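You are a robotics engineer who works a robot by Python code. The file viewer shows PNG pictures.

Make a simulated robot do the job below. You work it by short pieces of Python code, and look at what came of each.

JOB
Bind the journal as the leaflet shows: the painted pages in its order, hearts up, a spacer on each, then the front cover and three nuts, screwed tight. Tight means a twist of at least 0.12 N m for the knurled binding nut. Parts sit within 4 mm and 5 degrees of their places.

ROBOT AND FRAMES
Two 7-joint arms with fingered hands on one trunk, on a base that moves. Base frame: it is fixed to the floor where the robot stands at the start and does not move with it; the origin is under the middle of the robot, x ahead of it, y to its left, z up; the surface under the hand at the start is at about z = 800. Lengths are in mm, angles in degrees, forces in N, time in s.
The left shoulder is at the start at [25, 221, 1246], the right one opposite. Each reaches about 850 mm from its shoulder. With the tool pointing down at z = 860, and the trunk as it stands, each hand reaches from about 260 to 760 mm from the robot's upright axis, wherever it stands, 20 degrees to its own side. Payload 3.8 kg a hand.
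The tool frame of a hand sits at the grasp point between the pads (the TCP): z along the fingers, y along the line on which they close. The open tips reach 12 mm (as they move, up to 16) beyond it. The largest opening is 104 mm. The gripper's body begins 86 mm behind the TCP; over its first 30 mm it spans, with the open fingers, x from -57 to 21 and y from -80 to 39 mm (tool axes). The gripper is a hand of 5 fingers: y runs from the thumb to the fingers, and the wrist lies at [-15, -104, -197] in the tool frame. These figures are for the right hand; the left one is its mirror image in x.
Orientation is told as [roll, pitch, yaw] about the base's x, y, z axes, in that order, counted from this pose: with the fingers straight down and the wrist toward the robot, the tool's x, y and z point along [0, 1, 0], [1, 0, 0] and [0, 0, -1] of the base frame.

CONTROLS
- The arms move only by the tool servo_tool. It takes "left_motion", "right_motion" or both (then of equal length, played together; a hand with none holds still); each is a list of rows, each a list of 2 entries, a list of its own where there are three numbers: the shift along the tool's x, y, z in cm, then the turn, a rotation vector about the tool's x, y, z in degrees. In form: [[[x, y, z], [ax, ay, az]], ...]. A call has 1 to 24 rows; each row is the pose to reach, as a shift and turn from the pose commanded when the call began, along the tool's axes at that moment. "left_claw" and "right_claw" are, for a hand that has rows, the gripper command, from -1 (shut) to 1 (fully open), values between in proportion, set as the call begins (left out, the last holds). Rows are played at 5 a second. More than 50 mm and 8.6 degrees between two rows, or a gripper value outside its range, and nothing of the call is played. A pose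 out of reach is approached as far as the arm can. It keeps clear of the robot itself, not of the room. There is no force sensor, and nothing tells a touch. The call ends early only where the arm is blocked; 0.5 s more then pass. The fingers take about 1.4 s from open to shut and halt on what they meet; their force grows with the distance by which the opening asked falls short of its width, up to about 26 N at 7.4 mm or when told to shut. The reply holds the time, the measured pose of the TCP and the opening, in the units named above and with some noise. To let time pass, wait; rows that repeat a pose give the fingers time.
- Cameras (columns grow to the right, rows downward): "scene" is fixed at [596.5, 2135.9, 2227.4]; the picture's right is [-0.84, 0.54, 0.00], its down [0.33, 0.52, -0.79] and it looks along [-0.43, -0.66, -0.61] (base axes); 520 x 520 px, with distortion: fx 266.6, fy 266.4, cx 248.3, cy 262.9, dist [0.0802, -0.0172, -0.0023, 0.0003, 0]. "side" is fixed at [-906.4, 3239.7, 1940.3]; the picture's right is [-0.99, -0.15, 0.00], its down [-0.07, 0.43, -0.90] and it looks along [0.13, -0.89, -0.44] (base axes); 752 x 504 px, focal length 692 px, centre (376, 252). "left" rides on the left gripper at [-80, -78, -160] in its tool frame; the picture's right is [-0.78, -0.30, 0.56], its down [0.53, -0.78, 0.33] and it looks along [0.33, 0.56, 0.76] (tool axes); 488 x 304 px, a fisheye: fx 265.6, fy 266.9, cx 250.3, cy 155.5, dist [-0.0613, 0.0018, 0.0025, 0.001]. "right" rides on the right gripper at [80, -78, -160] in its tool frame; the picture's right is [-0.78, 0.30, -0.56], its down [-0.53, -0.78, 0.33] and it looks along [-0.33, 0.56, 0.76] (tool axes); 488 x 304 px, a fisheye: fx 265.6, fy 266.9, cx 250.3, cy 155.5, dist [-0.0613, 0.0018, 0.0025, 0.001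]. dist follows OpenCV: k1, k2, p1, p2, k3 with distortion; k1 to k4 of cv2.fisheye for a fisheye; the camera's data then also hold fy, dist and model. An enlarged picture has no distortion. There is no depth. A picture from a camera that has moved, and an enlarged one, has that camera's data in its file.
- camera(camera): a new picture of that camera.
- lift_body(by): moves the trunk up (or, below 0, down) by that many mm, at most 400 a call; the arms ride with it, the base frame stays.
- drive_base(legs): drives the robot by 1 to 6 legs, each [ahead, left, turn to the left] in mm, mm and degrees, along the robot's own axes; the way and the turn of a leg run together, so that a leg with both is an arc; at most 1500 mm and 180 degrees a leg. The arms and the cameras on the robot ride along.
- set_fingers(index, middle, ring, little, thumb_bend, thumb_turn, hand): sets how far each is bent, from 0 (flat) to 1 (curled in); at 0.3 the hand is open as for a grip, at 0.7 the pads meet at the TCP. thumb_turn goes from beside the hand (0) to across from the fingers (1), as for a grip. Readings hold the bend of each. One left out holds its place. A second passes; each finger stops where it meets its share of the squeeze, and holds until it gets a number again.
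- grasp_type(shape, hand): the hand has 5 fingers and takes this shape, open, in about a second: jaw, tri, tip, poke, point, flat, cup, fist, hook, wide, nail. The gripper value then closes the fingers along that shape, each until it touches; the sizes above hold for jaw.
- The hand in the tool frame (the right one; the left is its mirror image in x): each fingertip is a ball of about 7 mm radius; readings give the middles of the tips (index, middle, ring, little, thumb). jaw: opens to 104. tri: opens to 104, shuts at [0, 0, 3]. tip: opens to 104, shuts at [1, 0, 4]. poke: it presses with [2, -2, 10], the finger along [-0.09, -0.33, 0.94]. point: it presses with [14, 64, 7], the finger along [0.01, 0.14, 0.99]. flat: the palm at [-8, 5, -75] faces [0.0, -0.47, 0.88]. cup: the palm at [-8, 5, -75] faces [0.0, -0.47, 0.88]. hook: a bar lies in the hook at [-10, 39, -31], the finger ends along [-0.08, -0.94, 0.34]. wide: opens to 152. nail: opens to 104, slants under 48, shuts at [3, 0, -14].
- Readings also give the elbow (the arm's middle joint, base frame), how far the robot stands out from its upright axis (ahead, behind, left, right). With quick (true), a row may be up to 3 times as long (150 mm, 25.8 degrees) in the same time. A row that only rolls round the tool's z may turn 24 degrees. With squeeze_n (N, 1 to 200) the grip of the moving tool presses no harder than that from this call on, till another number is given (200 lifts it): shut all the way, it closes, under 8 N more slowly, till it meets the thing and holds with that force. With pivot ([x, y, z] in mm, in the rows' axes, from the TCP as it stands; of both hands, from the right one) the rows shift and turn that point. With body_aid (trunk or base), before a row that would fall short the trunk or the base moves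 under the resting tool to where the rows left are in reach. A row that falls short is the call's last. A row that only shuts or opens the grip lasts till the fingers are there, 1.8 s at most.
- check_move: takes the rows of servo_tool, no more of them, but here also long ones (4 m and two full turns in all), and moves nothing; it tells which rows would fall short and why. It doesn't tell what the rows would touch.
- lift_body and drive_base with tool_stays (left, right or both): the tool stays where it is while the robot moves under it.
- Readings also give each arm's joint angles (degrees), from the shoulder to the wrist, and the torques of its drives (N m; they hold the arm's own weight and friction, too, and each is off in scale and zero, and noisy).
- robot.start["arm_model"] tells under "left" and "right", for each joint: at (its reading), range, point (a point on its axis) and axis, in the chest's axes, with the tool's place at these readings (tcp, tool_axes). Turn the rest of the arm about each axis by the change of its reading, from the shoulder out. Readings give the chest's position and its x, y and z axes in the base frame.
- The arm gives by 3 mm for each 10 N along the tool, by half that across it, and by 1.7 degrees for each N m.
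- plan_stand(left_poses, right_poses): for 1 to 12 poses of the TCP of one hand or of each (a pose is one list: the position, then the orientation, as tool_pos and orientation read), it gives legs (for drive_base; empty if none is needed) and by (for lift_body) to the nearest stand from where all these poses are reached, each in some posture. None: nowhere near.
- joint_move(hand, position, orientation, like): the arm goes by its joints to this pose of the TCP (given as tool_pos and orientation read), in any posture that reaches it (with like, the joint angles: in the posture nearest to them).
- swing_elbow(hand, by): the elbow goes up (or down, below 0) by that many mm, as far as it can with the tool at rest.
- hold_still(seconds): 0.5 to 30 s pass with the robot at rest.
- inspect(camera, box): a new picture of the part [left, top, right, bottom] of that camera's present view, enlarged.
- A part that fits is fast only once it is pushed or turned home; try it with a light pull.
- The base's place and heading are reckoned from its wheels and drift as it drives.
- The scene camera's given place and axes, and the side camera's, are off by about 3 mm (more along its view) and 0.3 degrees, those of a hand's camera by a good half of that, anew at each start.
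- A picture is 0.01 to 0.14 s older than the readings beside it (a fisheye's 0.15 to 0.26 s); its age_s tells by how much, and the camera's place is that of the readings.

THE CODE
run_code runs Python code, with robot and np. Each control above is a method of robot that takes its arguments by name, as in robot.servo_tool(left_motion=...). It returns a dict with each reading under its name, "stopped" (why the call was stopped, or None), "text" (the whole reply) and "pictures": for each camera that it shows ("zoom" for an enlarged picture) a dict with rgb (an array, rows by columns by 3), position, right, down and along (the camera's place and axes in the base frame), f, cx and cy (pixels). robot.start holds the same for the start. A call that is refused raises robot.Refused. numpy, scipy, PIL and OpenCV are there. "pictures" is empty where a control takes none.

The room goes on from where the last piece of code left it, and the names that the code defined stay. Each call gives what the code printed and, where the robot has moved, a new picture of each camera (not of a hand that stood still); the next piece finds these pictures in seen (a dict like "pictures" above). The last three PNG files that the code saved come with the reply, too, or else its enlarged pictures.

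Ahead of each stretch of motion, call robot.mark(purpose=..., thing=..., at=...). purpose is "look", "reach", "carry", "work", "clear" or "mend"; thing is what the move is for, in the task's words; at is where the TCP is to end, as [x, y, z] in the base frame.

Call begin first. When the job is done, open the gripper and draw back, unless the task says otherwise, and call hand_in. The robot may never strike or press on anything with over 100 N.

Request:
begin()

```text
The code runs in /workdir/runs/start0.
time: 0.0
left_tool_pos: [436.5, 407.1, 1051.1]
left_orientation: [0.0, 0.0, 0.0]
left_opening: 103.6
left_shape: jaw
left_bend: [0.3, 0.3, 0.3, 0.3, 0.3, 0.97]
left_fingertips: [[-6.1, 57.4, 2.2], [11.1, 59.1, 4.0], [27.9, 60.0, 0.4], [42.5, 57.3, -19.4], [-0.1, -58.0, 2.3]]
left_joint angles: [11.6, 38.4, 23.2, 119.1, 44.1, -98.2, 1.9]
left_joint torques: [8.65, 8.34, 4.15, 4.24, 0.02, 0.69, 0.01]
left_elbow: [83.9, 409.7, 1031.3]
right_tool_pos: [496.0, -5.1, 1108.9]
right_orientation: [0.1, 0.0, 0.0]
right_opening: 103.3
right_shape: jaw
right_bend: [0.3, 0.3, 0.3, 0.3, 0.3, 0.97]
right_fingertips: [[6.4, 57.8, 3.0], [-11.7, 58.6, 3.9], [-27.8, 59.0, 0.7], [-42.9, 57.1, -18.9], [0.0, -59.2, 1.7]]
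right_joint angles: [81.5, 24.6, -67.8, 105.6, -132.3, 98.4, -111.2]
right_joint torques: [15.74, -0.7, 6.45, 2.26, -0.63, -0.37, -0.06]
right_elbow: [297.8, -318.5, 1200.4]
trunk travel left (down, up): [-318.0, 138.0]
robot x, y, heading: [0.9, -2.6, -0.2]
stands out: [573.0, 316.0, 478.0, 385.0]
chest position: [-15.0, 0.5, 1247.3]
chest axes: [[0.9987, 0.0, -0.0519], [0.0, 1.0, -0.0001], [0.0519, 0.0001, 0.9987]]
at 0 s; pictures: scene, right, left, side
```

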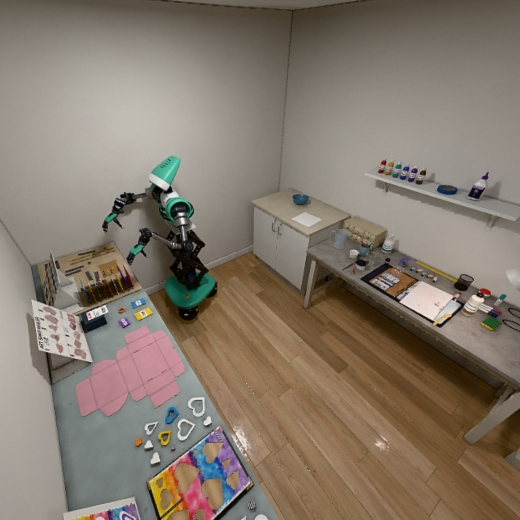

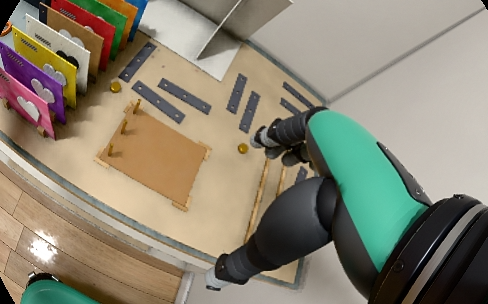

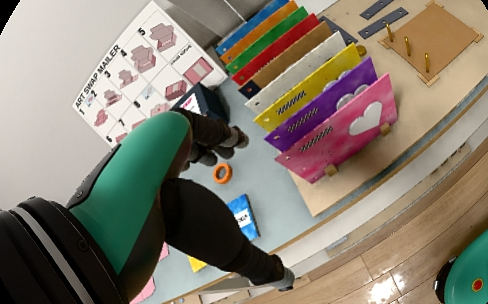

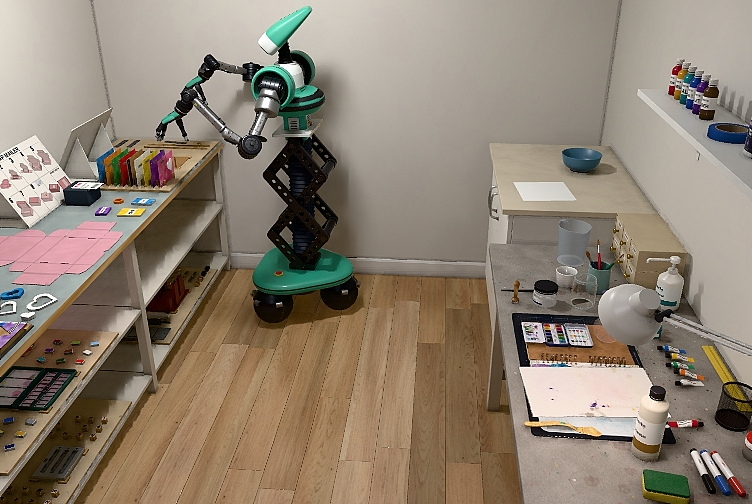

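```python
import numpy as np, cv2, json
from PIL import Image
print(robot.start.keys())
for k,v in robot.start['pictures'].items():
    print(k, {a:(b if a!='rgb' else b.shape) for a,b in v.items()})
print(robot.start['arm_model'])
def save(p,name,scale=1):
    im=Image.fromarray(p['rgb'] if isinstance(p,dict) else p)
    if scale!=1: im=im.resize((int(im.width*scale),int(im.height*scale)),Image.LANCZOS)
    im.save(name)
r=robot.inspect(camera='scene',box=[30,230,150,350]); print(r['text']); save(r['pictures']['zoom'],'a.png')
r=robot.inspect(camera='side',box=[50,100,230,220]); save(r['pictures']['zoom'],'b.png')
save(robot.start['pictures']['right'],'c.png',2.5)
```

```text
dict_keys(['stopped', 'text', 'time', 'left_tool_pos', 'left_orientation', 'left_opening', 'left_shape', 'left_bend', 'left_fingertips', 'left_joint angles', 'left_joint torques', 'left_elbow', 'right_tool_pos', 'right_orientation', 'right_opening', 'right_shape', 'right_bend', 'right_fingertips', 'right_joint angles', 'right_joint torques', 'right_elbow', 'trunk travel left (down, up)', 'robot x, y, heading', 'stands out', 'chest position', 'chest axes', 'pictures', 'arm_model'])
scene {'position': array([ 596.5, 2135.9, 2227.4]), 'right': array([-0.842 ,  0.5395,  0.    ]), 'down': array([ 0.331 ,  0.5166, -0.7897]), 'along': array([-0.426 , -0.6649, -0.6135]), 'f': 266.6, 'cx': 248.3, 'cy': 262.9, 'fy': 266.4, 'dist': array([ 0.0802, -0.0172, -0.0023,  0.0003,  0.    ]), 'model': 'radial', 'age_s': 0.109, 'rgb': (520, 520, 3)}
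right {'position': array([ 419.3,   74.7, 1268. ]), 'right': array([ 0.2971, -0.7757,  0.5569]), 'down': array([-0.7763, -0.5358, -0.3322]), 'along': array([ 0.556 , -0.3336, -0.7613]), 'f': 265.6, 'cx': 250.3, 'cy': 155.5, 'fy': 266.9, 'dist': array([-0.0613,  0.0018,  0.0025,  0.001 ]), 'model': 'fisheye', 'age_s': 0.183, 'rgb': (304, 488, 3)}
left {'position': array([ 359.5,  327. , 1209.1]), 'right': array([-0.2964, -0.7769, -0.5555]), 'down': array([-0.7771,  0.5344, -0.3326]), 'along': array([ 0.5552,  0.333 , -0.7622]), 'f': 265.6, 'cx': 250.3, 'cy': 155.5, 'fy': 266.9, 'dist': array([-0.0613,  0.0018,  0.0025,  0.001 ]), 'model': 'fisheye', 'age_s': 0.228, 'rgb': (304, 488, 3)}
side {'position': array([-906.4, 3239.7, 1940.3]), 'right': array([-0.9887, -0.1499,  0.    ]), 'down': array([-0.0652,  0.4304, -0.9003]), 'along': array([ 0.1349, -0.8901, -0.4353]), 'f': 692.4, 'cx': 376.0, 'cy': 252.0, 'age_s': 0.087, 'rgb': (504, 752, 3)}
{'left': {'at': [11.6, 38.36, 23.18, 119.12, 44.13, -98.18, 1.89], 'range': [[-66.0, 170.0], [-23.0, 147.0], [-147.0, 147.0], [2.0, 144.0], [-164.0, 164.0], [-115.0, 115.0], [-172.0, 172.0]], 'point': [[39.7, 152.0, 0.3], [39.7, 221.0, 0.3], [53.6, 275.4, -67.0], [111.0, 411.4, -211.4], [197.3, 428.4, -147.1], [346.1, 421.2, 19.0], [381.4, 421.2, -23.2]], 'axis': [[0.0, -1.0, -0.0001], [0.9795, 0.0, 0.2013], [-0.1578, -0.6207, 0.768], [0.5004, -0.7208, -0.4797], [-0.6669, 0.0325, -0.7445], [-0.0253, -0.9995, -0.021], [-0.6423, 0.0001, 0.7665]], 'slides': [False, False, False, False, False, False, False], 'tcp': [460.6, 406.2, -172.6], 'tool_axes': [[0.0, 1.0, -0.0002], [0.9987, 0.0, 0.0517], [0.0517, -0.0002, -0.9987]]}, 'right': {'at': [81.53, 24.65, -67.79, 105.56, -132.26, 98.38, -111.17], 'range': [[-66.0, 170.0], [-23.0, 147.0],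 [-147.0, 147.0], [2.0, 144.0], [-164.0, 164.0], [-115.0, 115.0], [-172.0, 172.0]], 'point': [[39.7, -152.2, 0.2], [39.7, -221.2, 0.2], [118.5, -257.7, -11.5], [315.2, -318.1, -29.5], [363.2, -226.5, 5.1], [403.4, -20.8, 81.2], [438.7, -20.7, 39.1]], 'axis': [[0.0, -1.0, -0.0001], [-0.1472, 0.0001, -0.9891], [0.899, -0.417, -0.1338], [-0.0197, -0.3436, 0.9389], [0.1803, 0.9225, 0.3414], [-0.7147, 0.3613, -0.5989], [0.6424, 0.0001, -0.7664]], 'slides': [False, False, False, False, False, False, False], 'tcp': [517.9, -5.7, -110.4], 'tool_axes': [[0.0, 1.0, 0.0002], [0.9987, 0.0, 0.0518], [0.0518, 0.0002, -0.9987]]}}
4.39 times; it has an f, cx and cy of its own
at 0 s; pictures: a.png, b.png, c.png
```

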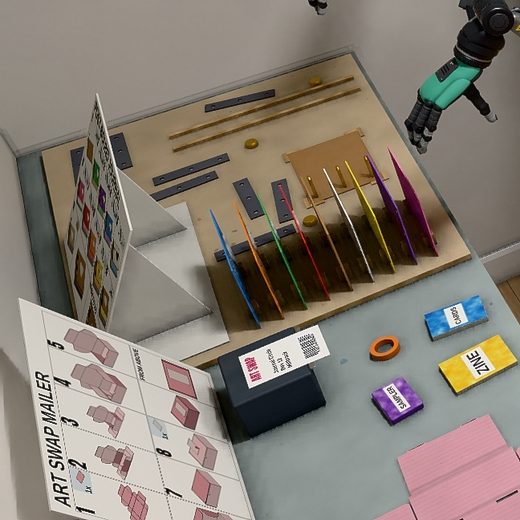

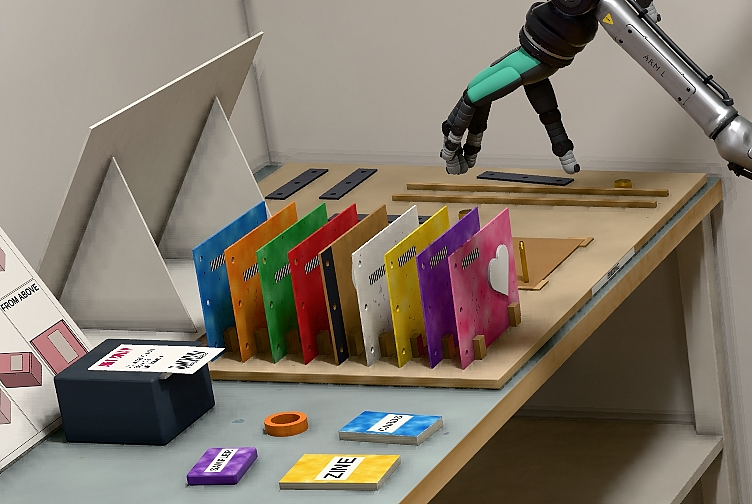

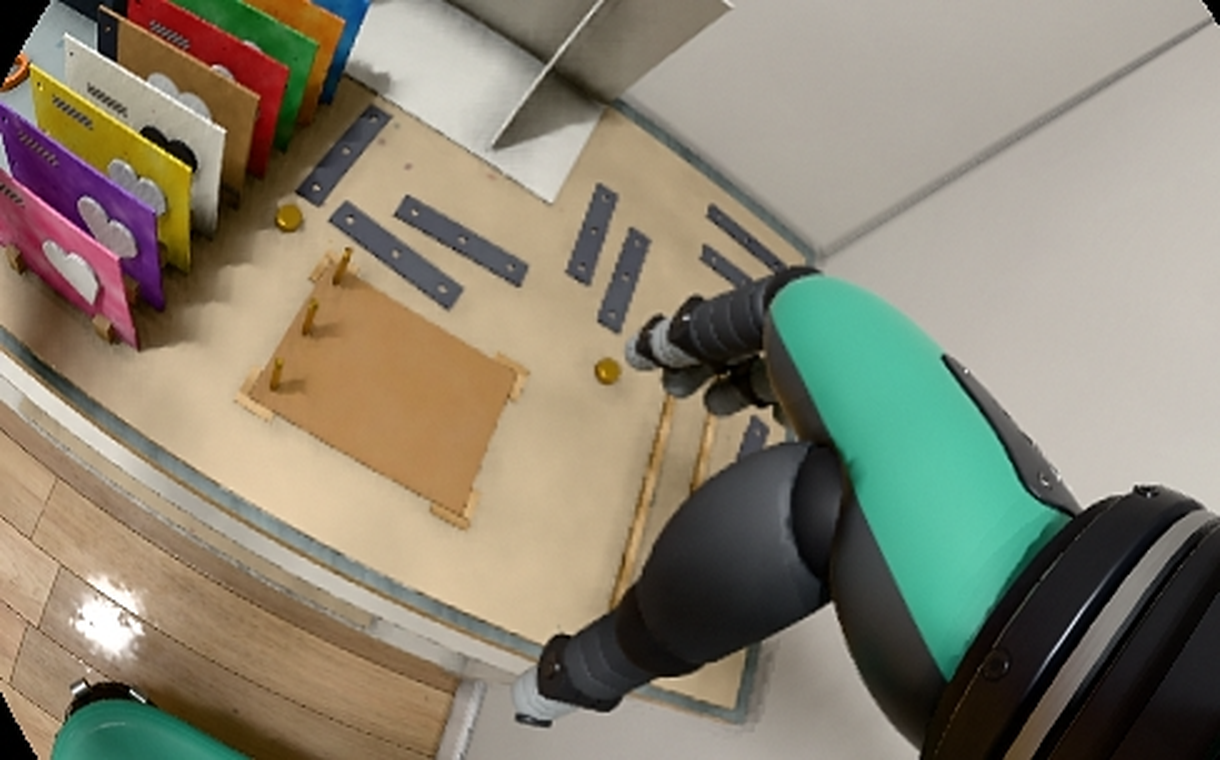

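```python
r=robot.inspect(camera='scene',box=[30,245,115,330]); print(r['text']); z=r['pictures']['zoom']; print({a:(b if a!='rgb' else b.shape) for a,b in z.items()}); save(z,'a.png',2)
zl=z
r=robot.inspect(camera='scene',box=[70,235,150,315]); save(r['pictures']['zoom'],'b.png',2)
save(robot.start['pictures']['left'],'c.png',2.5)
```

```text
6.23 times; it has an f, cx and cy of its own
{'position': array([ 596.5, 2135.9, 2227.4]), 'right': array([-0.842 ,  0.5395,  0.    ]), 'down': array([ 0.331 ,  0.5166, -0.7897]), 'along': array([-0.426 , -0.6649, -0.6135]), 'f': 1662.2, 'cx': 1320.0, 'cy': 108.6, 'age_s': 0.109, 'rgb': (520, 520, 3)}
at 0 s; pictures: a.png, b.png, c.png
```

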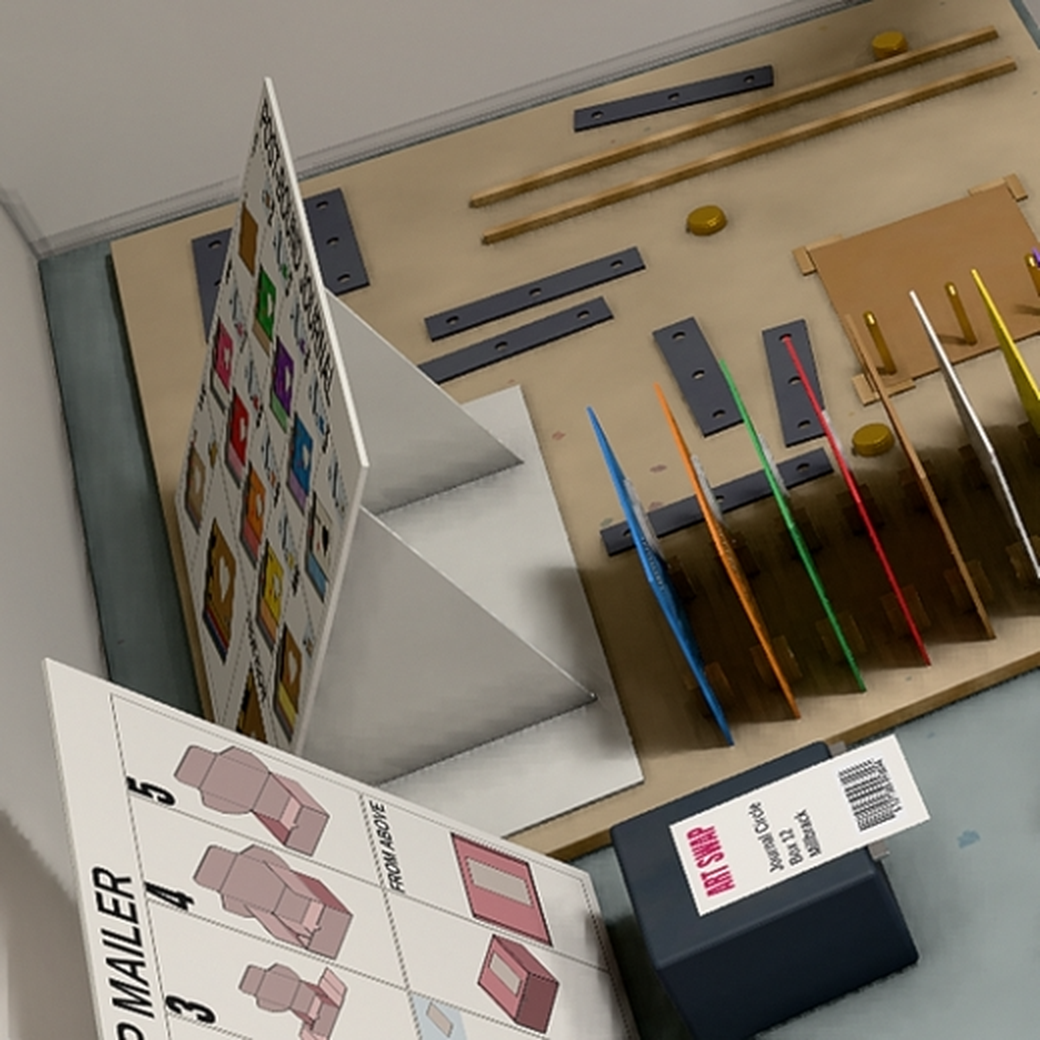

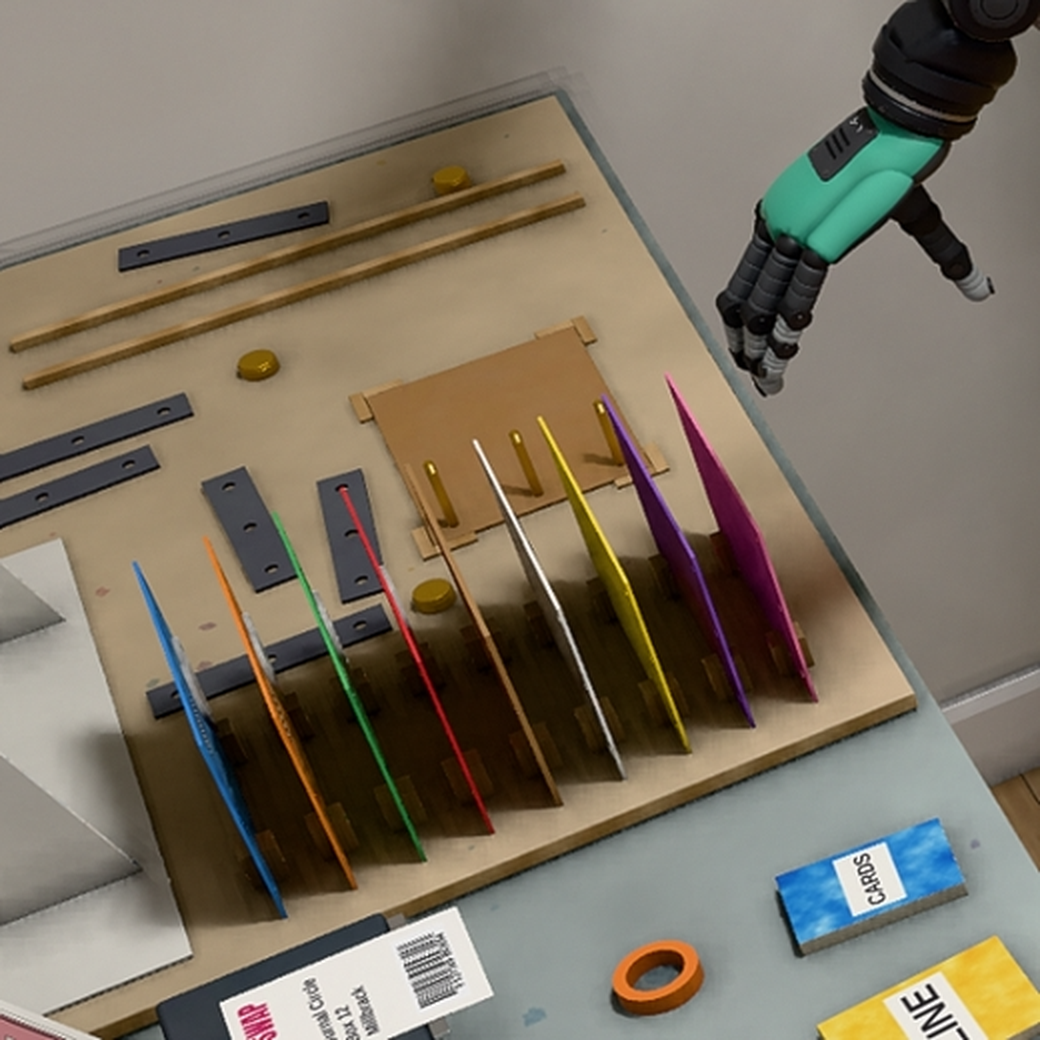

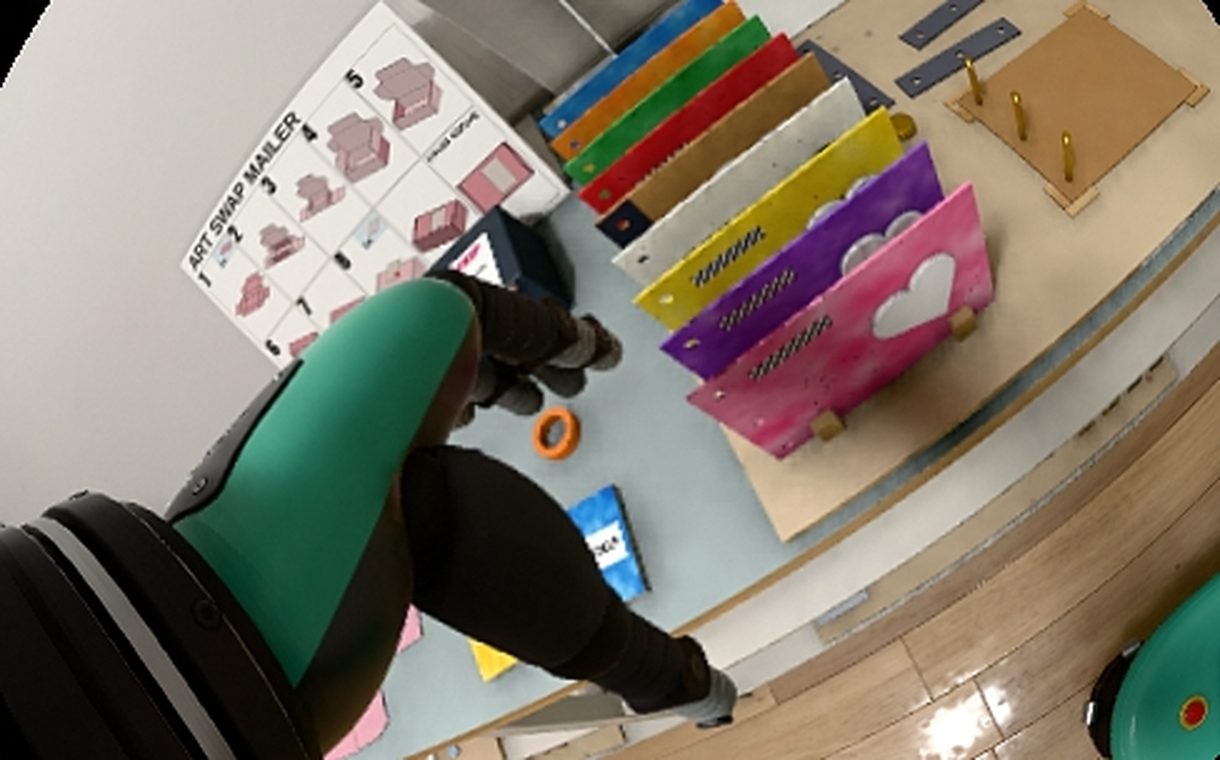

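```python
def ray(p,u,v):
    m=p.get('model')
    x=(u-p['cx'])/p['f']; y=(v-p['cy'])/p.get('fy',p['f'])
    if m=='fisheye':
        K=np.array([[p['f'],0,p['cx']],[0,p['fy'],p['cy']],[0,0,1.]])
        k=p['dist']; td=np.hypot(x,y); t=td
        for i in range(30):
            f=t*(1+k[0]*t**2+k[1]*t**4+k[2]*t**6+k[3]*t**8)-td
            d=1+3*k[0]*t**2+5*k[1]*t**4+7*k[2]*t**6+9*k[3]*t**8
            t-=f/d
        s=np.sin(t)/max(td,1e-9)
        d=np.array([x*s,y*s,np.cos(t)])
    elif m=='radial':
        K=np.array([[p['f'],0,p['cx']],[0,p['fy'],p['cy']],[0,0,1.]])
        q=cv2.undistortPoints(np.array([[[u,v]]],float),K,np.array(p['dist'],float))[0,0]
        d=np.array([q[0],q[1],1])
    else: d=np.array([x,y,1])
    w=d[0]*np.array(p['right'])+d[1]*np.array(p['down'])+d[2]*np.array(p['along'])
    return np.array(p['position'],float), w/np.linalg.norm(w)
def proj(p,P):
    P=np.atleast_2d(np.array(P,float))-np.array(p['position'])
    X=P@np.array(p['right']);Y=P@np.array(p['down']);Z=P@np.array(p['along'])
    m=p.get('model')
    if m=='fisheye':
        k=p['dist']; r=np.hypot(X,Y); t=np.arctan2(r,Z)
        td=t*(1+k[0]*t**2+k[1]*t**4+k[2]*t**6+k[3]*t**8)
        x=X/np.maximum(r,1e-9)*td;y=Y/np.maximum(r,1e-9)*td
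    elif m=='radial':
        k1,k2,p1,p2,k3=p['dist']; a=X/Z;b=Y/Z;r2=a*a+b*b
        g=1+k1*r2+k2*r2**2+k3*r2**3
        x=a*g+2*p1*a*b+p2*(r2+2*a*a); y=b*g+p1*(r2+2*b*b)+2*p2*a*b
    else: x=X/Z;y=Y/Z
    return np.stack([x*p['f']+p['cx'],y*p.get('fy',p['f'])+p['cy']],-1)
def onz(p,u,v,z):
    o,d=ray(p,u,v); return o+d*(z-o[2])/d[2]
def onplane(p,u,v,P0,n):
    o,d=ray(p,u,v); n=np.array(n,float); return o+d*((np.array(P0)-o)@n)/(d@n)
def tri(*rays):
    A=np.zeros((3,3));b=np.zeros(3)
    for o,d in rays:
        M=np.eye(3)-np.outer(d,d);A+=M;b+=M@o
    P=np.linalg.solve(A,b)
    return P,[round(float(np.linalg.norm(np.cross(P-o,d))),2) for o,d in rays]
def ortho(p,P0,eu,ev,w,h,s):
    # picture of plane P0+u*eu+v*ev, w x h mm, s px/mm
    U,V=np.meshgrid(np.arange(int(w*s))/s,np.arange(int(h*s))/s)
    P=np.array(P0,float)+U.reshape(-1,1)*np.array(eu,float)+V.reshape(-1,1)*np.array(ev,float)
    q=proj(p,P).astype(np.float32)
    return cv2.remap(p['rgb'],q[:,0].reshape(U.shape),q[:,1].reshape(U.shape),cv2.INTER_CUBIC)
np.set_printoptions(precision=2,suppress=True)
zs=robot.inspect(camera='side',box=[50,100,175,184])['pictures']['zoom']
save(zs,'b.png',1.5)
zs2=robot.inspect(camera='side',box=[50,100,230,220])['pictures']['zoom']
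A,e=tri(ray(zl,267/2,78/2),ray(zs2,262,33));print(A,e)
B,e=tri(ray(zl,365/2,464/2),ray(zs2,91,127));print(B,e)
C=onz(zl,176/2,500/2,815);print(C)
eu=(B-A)/np.linalg.norm(B-A); ev=C-A; ev-=eu*(ev@eu); L=np.linalg.norm(ev); ev/=L
print(eu,ev,L)
ims=[robot.inspect(camera='scene',box=[30,245,115,330])['pictures']['zoom'] for i in range(4)]
o=np.mean([ortho(z,A-10*eu-10*ev,eu,ev,np.linalg.norm(B-A)+20,L+40,4).astype(float) for z in ims],0).astype(np.uint8)
save(o,'a.png')
```

```text
[ 915.43   29.13 1082.57] [3.76, 3.76]
[ 895.    444.73 1083.11] [2.68, 2.68]
[1065.94   17.7   815.  ]
[-0.05  1.    0.  ] [ 0.49  0.03 -0.87] 306.6043127259416
at 0 s; pictures: b.png, a.png
```

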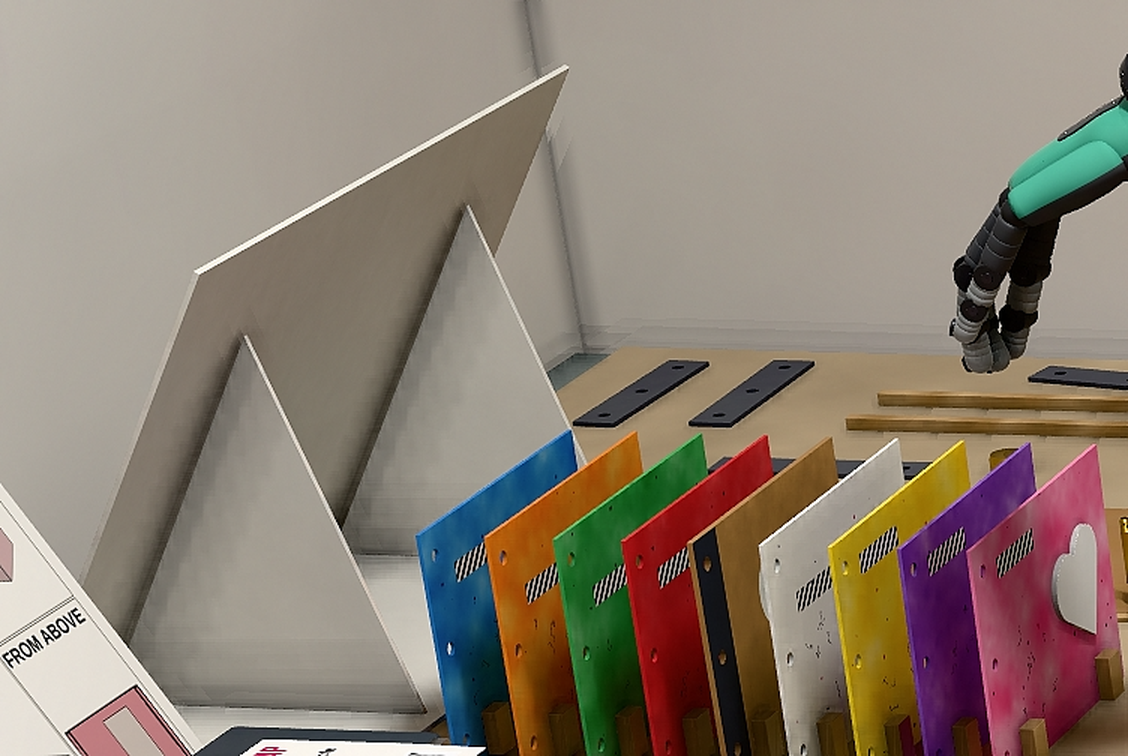

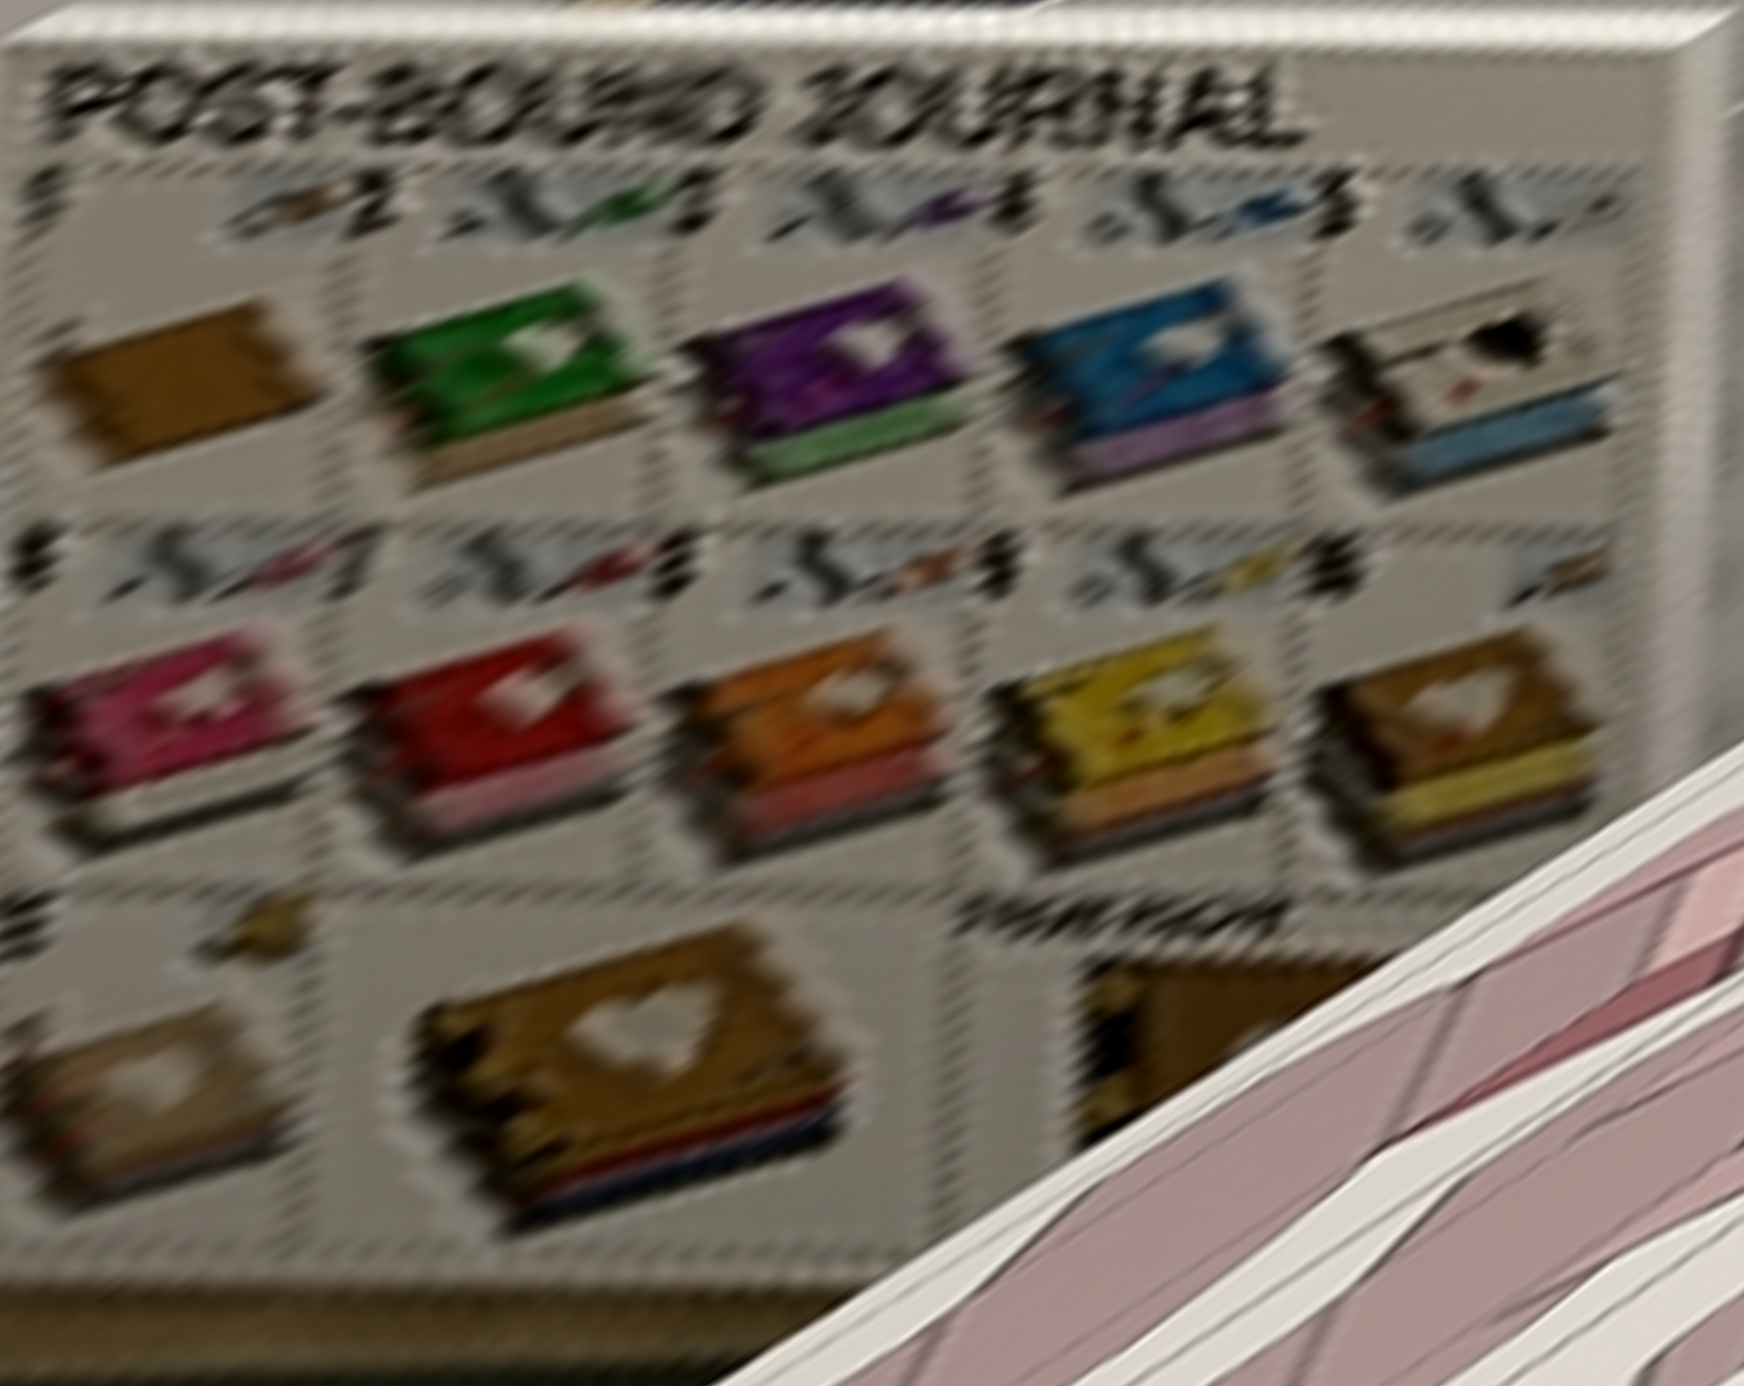

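```python
def zoom(cam,box):
    return robot.inspect(camera=cam,box=[int(b) for b in box])['pictures']['zoom']
zr1=zoom('right',[85,90,215,215]); print({a:(b if a!='rgb' else b.shape) for a,b in zr1.items()})
zl1=zoom('left',[370,0,488,95]); print({a:(b if a!='rgb' else b.shape) for a,b in zl1.items()})
zr2=zoom('right',[90,92,160,172])
save(zr1,'a.png',2.5);save(zl1,'b.png',2.5);save(zr2,'c.png',2.5)
```

```text
{'position': array([ 419.3,   74.7, 1268. ]), 'right': array([ 0.3 , -0.78,  0.56]), 'down': array([-0.78, -0.54, -0.33]), 'along': array([ 0.56, -0.33, -0.76]), 'f': 772.8, 'cx': 591.4, 'cy': 255.2, 'age_s': 0.183, 'rgb': (488, 488, 3)}
{'position': array([ 359.5,  327. , 1209.1]), 'right': array([-0.3 , -0.78, -0.56]), 'down': array([-0.78,  0.53, -0.33]), 'along': array([ 0.56,  0.33, -0.76]), 'f': 258.0, 'cx': -65.5, 'cy': 553.1, 'age_s': 0.228, 'rgb': (488, 488, 3)}
at 0 s; pictures: a.png, b.png, c.png
```

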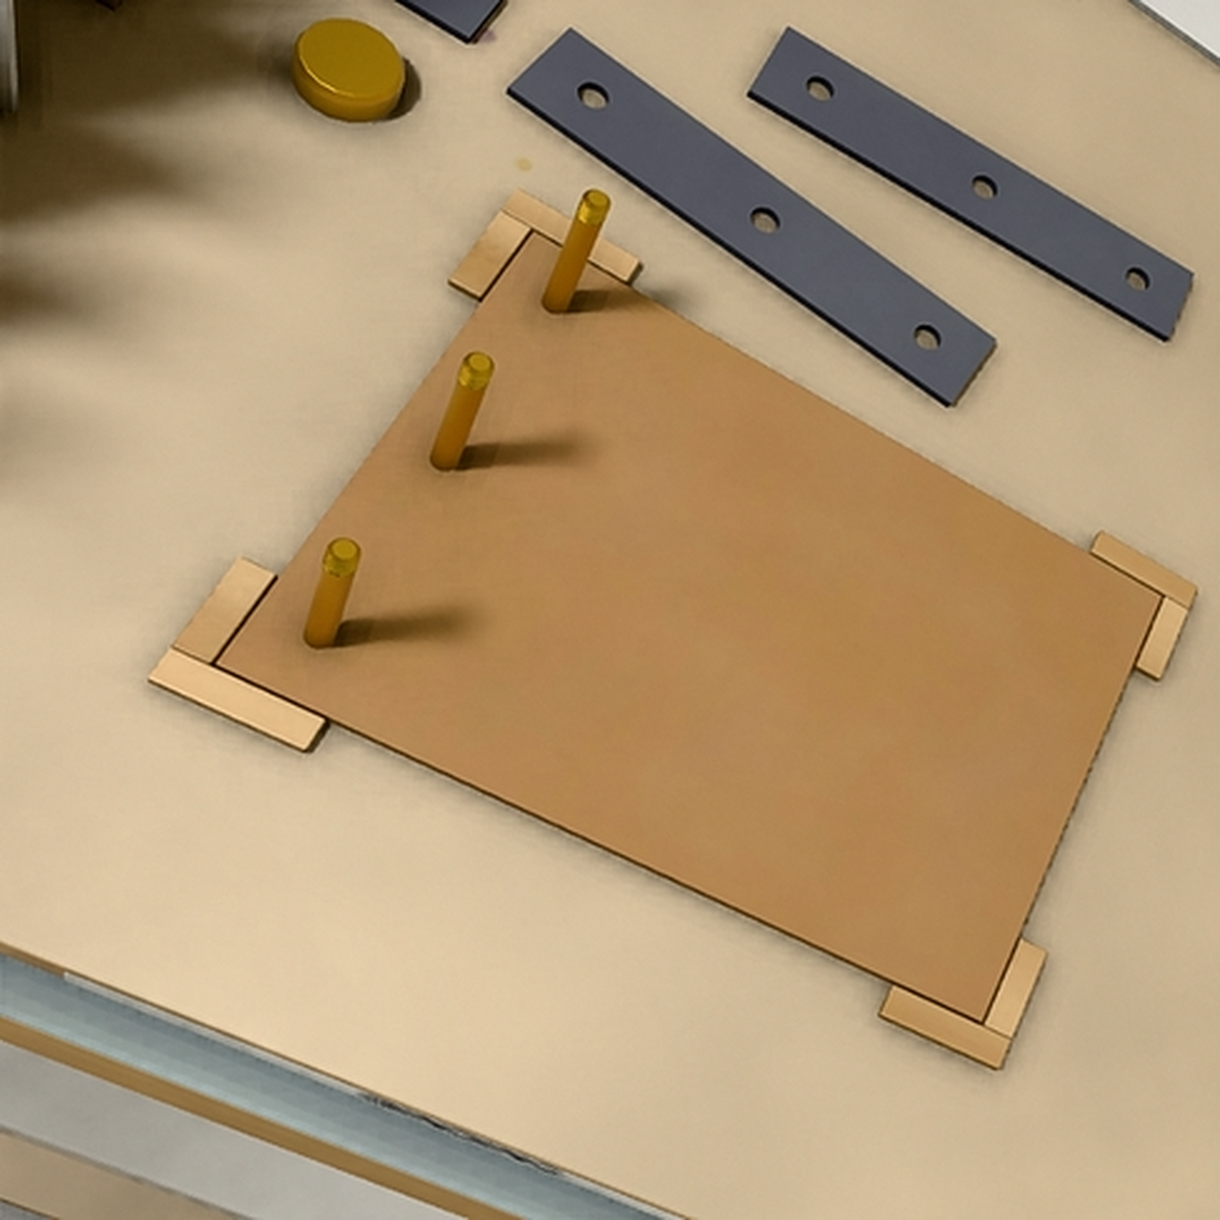

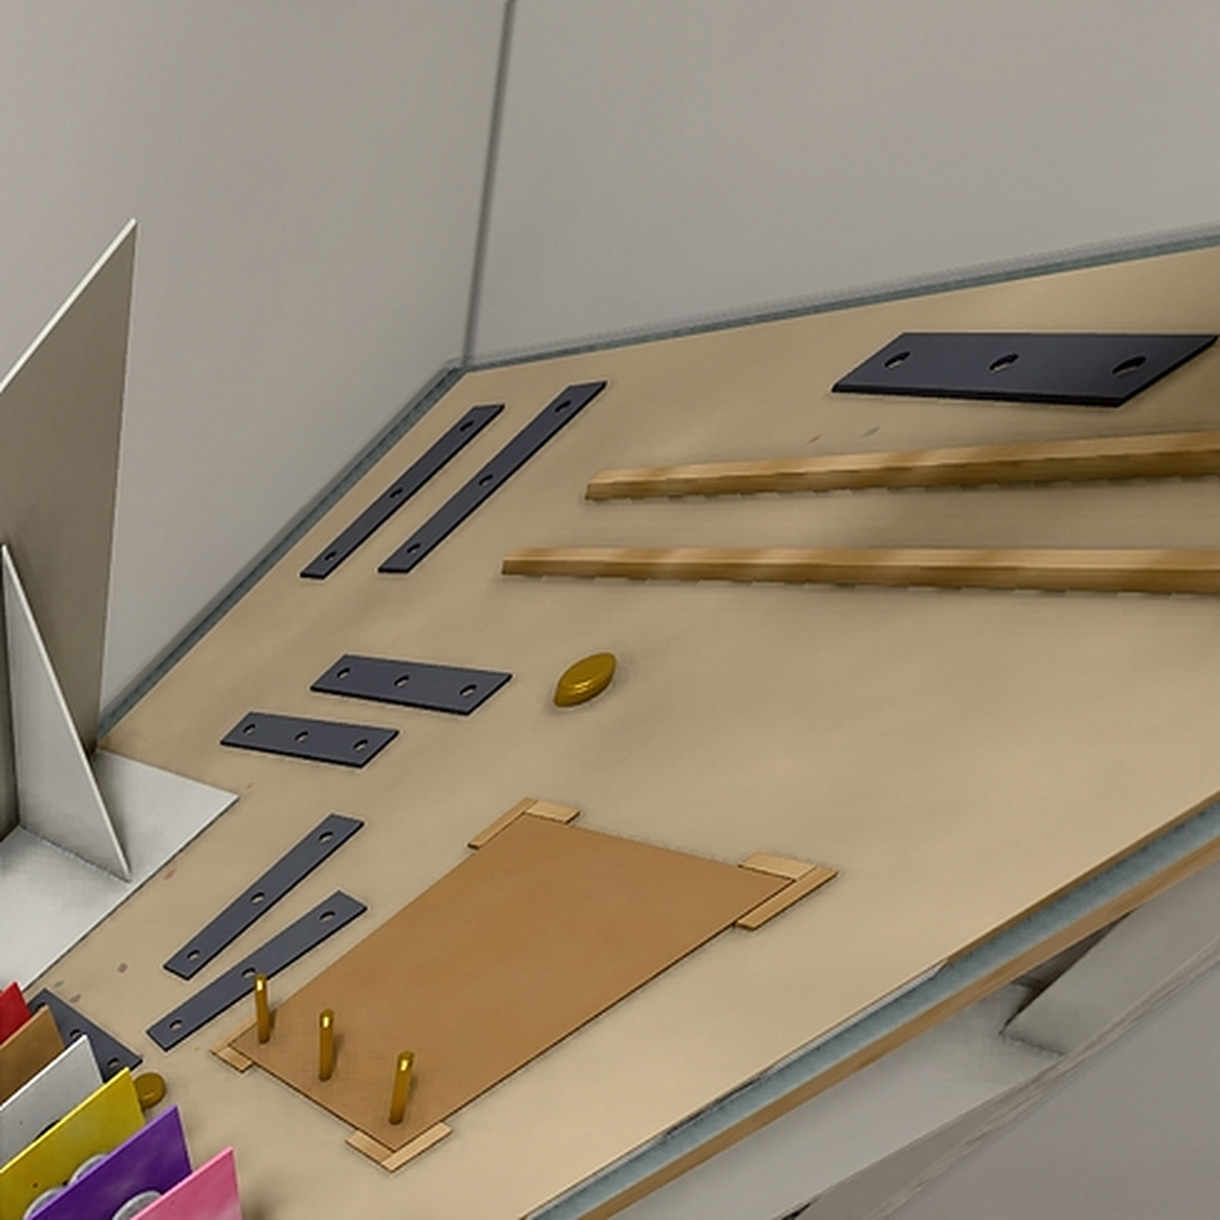

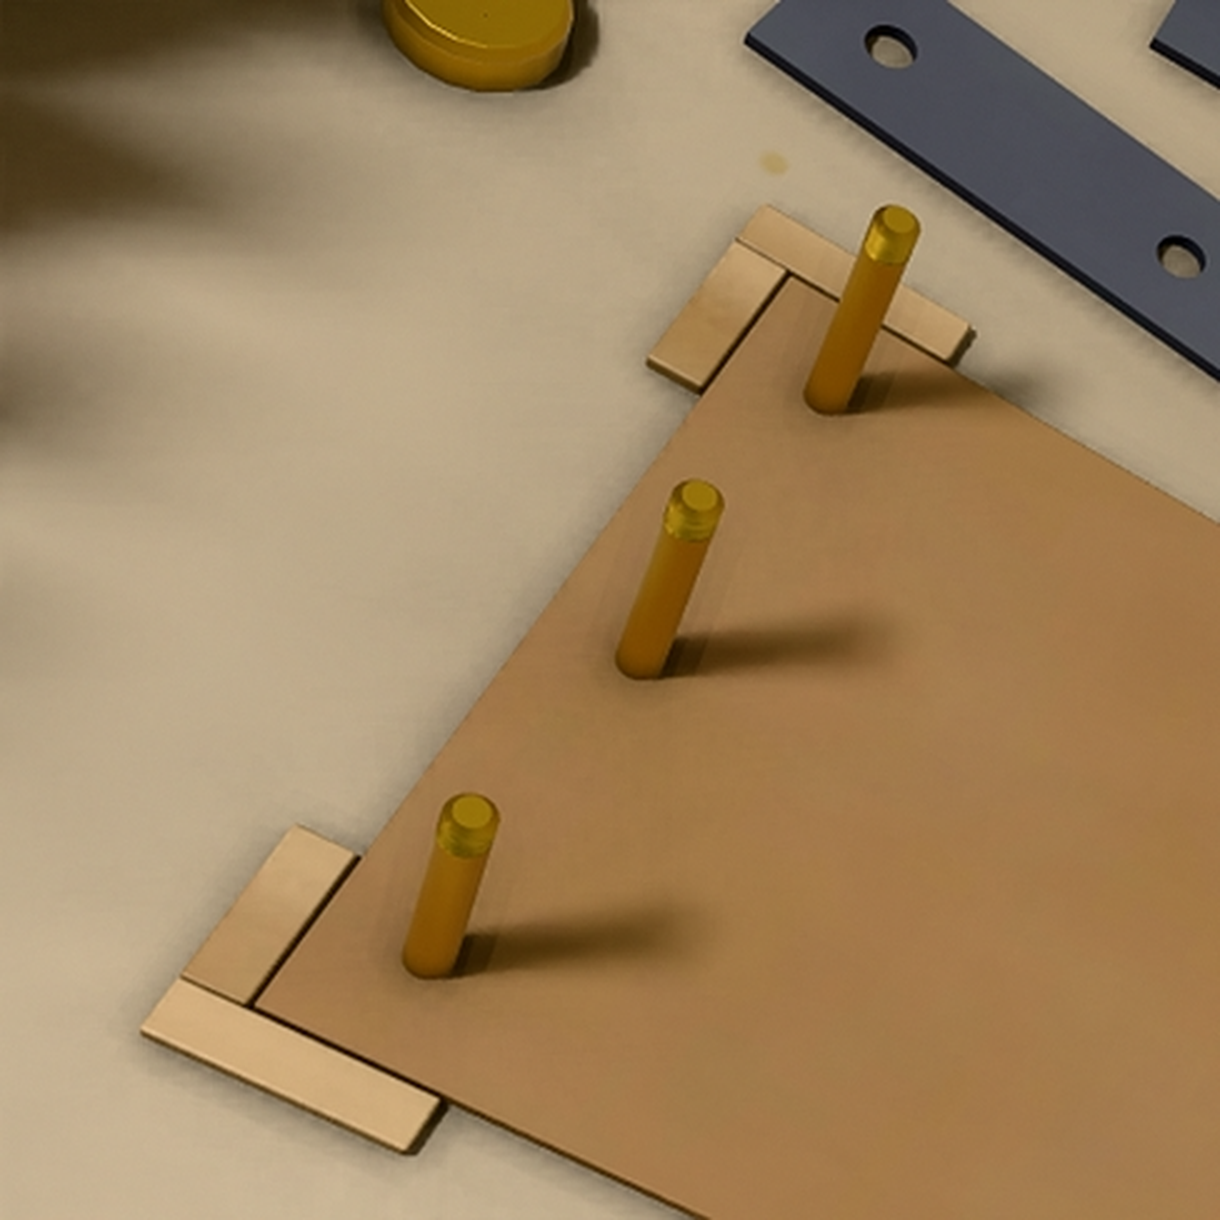

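```python
zl2=zoom('left',[376,15,446,88]); save(zl2,'a.png',2.5)
pairs={'c_nl':((219,662),(392,1151)),'c_nr':((981,1019),(793,879)),'c_fr':((1160,599),(527,814)),'c_fl':((532,234),(230,1046)),
'p1':((343,549),(406,1054)),'p2':((479,362),(327,1012)),'p3':((596,199),(261,977)),'h1':((593,94),(176,1025)),'h3':((927,336),(328,915)),'h4':((819,87),(194,955)),'h6':((1137,278),(325,836))}
for k,(a,b) in pairs.items():
    print(k,*tri(ray(zr1,a[0]/2.5,a[1]/2.5),ray(zl1,b[0]/2.5,b[1]/2.5)))
```

```text
c_nl [561.7  141.38 815.49] [0.98, 0.98]
c_nr [570.65 -35.72 820.13] [0.67, 0.67]
c_fr [697.08 -28.53 819.21] [0.57, 0.57]
c_fl [688.23 149.19 816.79] [0.92, 0.92]
p1 [575.74 129.82 867.78] [0.87, 0.87]
p2 [625.31 132.67 867.57] [0.86, 0.86]
p3 [674.17 135.64 867.58] [0.67, 0.67]
h1 [731.72 159.36 817.69] [0.83, 0.83]
h3 [726.37  60.32 819.64] [0.97, 0.97]
h4 [774.97 119.08 818.48] [0.79, 0.79]
h6 [785.42  20.71 819.38] [1.38, 1.38]
at 0 s; pictures: a.png
```

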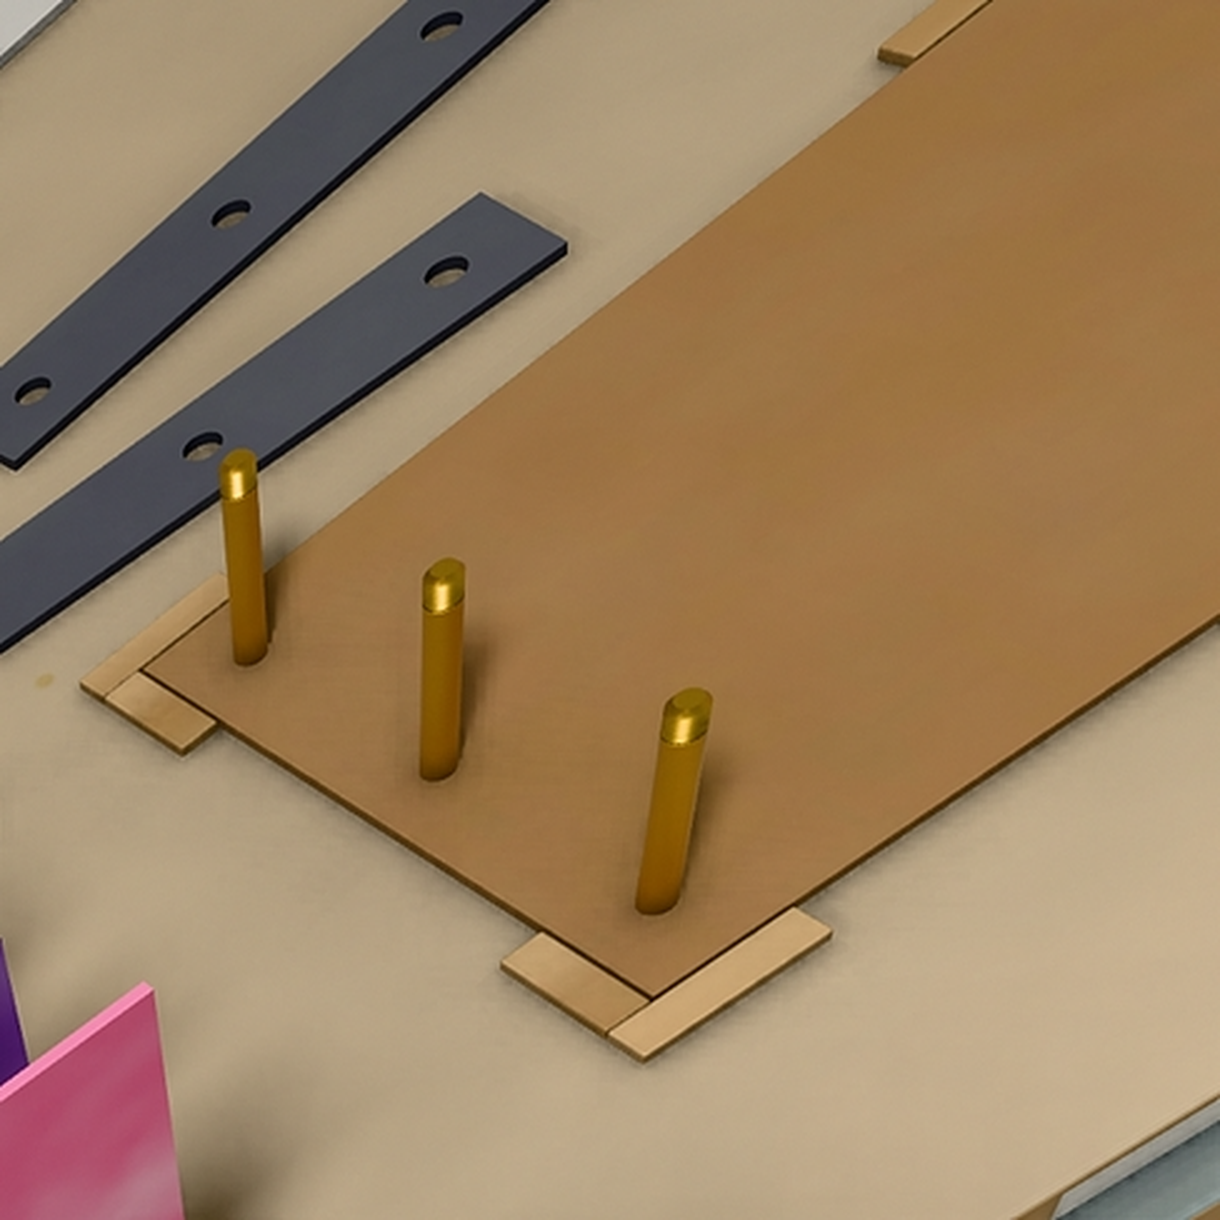

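```python
import time
def topview(p,z,x0=450,x1=1150,y0=-500,y1=500,s=1.5,grid=50):
    # up = +x, left = +y
    im=ortho(p,[x1,y1,z],[0,-1,0],[-1,0,0],y1-y0,x1-x0,s).copy()
    if grid:
        for x in range(int(np.ceil(x0/grid)*grid),int(x1)+1,grid):
            r=int((x1-x)*s); cv2.line(im,(0,r),(12,r),(255,0,0),1); cv2.putText(im,str(x),(14,r+4),0,0.4,(255,0,0),1)
            for y in range(int(np.ceil(y0/grid)*grid),int(y1)+1,grid):
                cv2.circle(im,(int((y1-y)*s),r),1,(255,0,0),-1)
        for y in range(int(np.ceil(y0/grid)*grid),int(y1)+1,grid):
            c=int((y1-y)*s); cv2.putText(im,str(y),(c-12,12),0,0.4,(255,0,0),1)
    return im
zsA=zoom('scene',[30,232,150,352])
save(topview(zsA,815),'a.png')
save(topview(robot.start['pictures']['right'],815),'b.png')
zsd=zoom('side',[85,135,210,219]); save(zsd,'c.png',2)
```

```text
at 0 s; pictures: a.png, b.png, c.png
```

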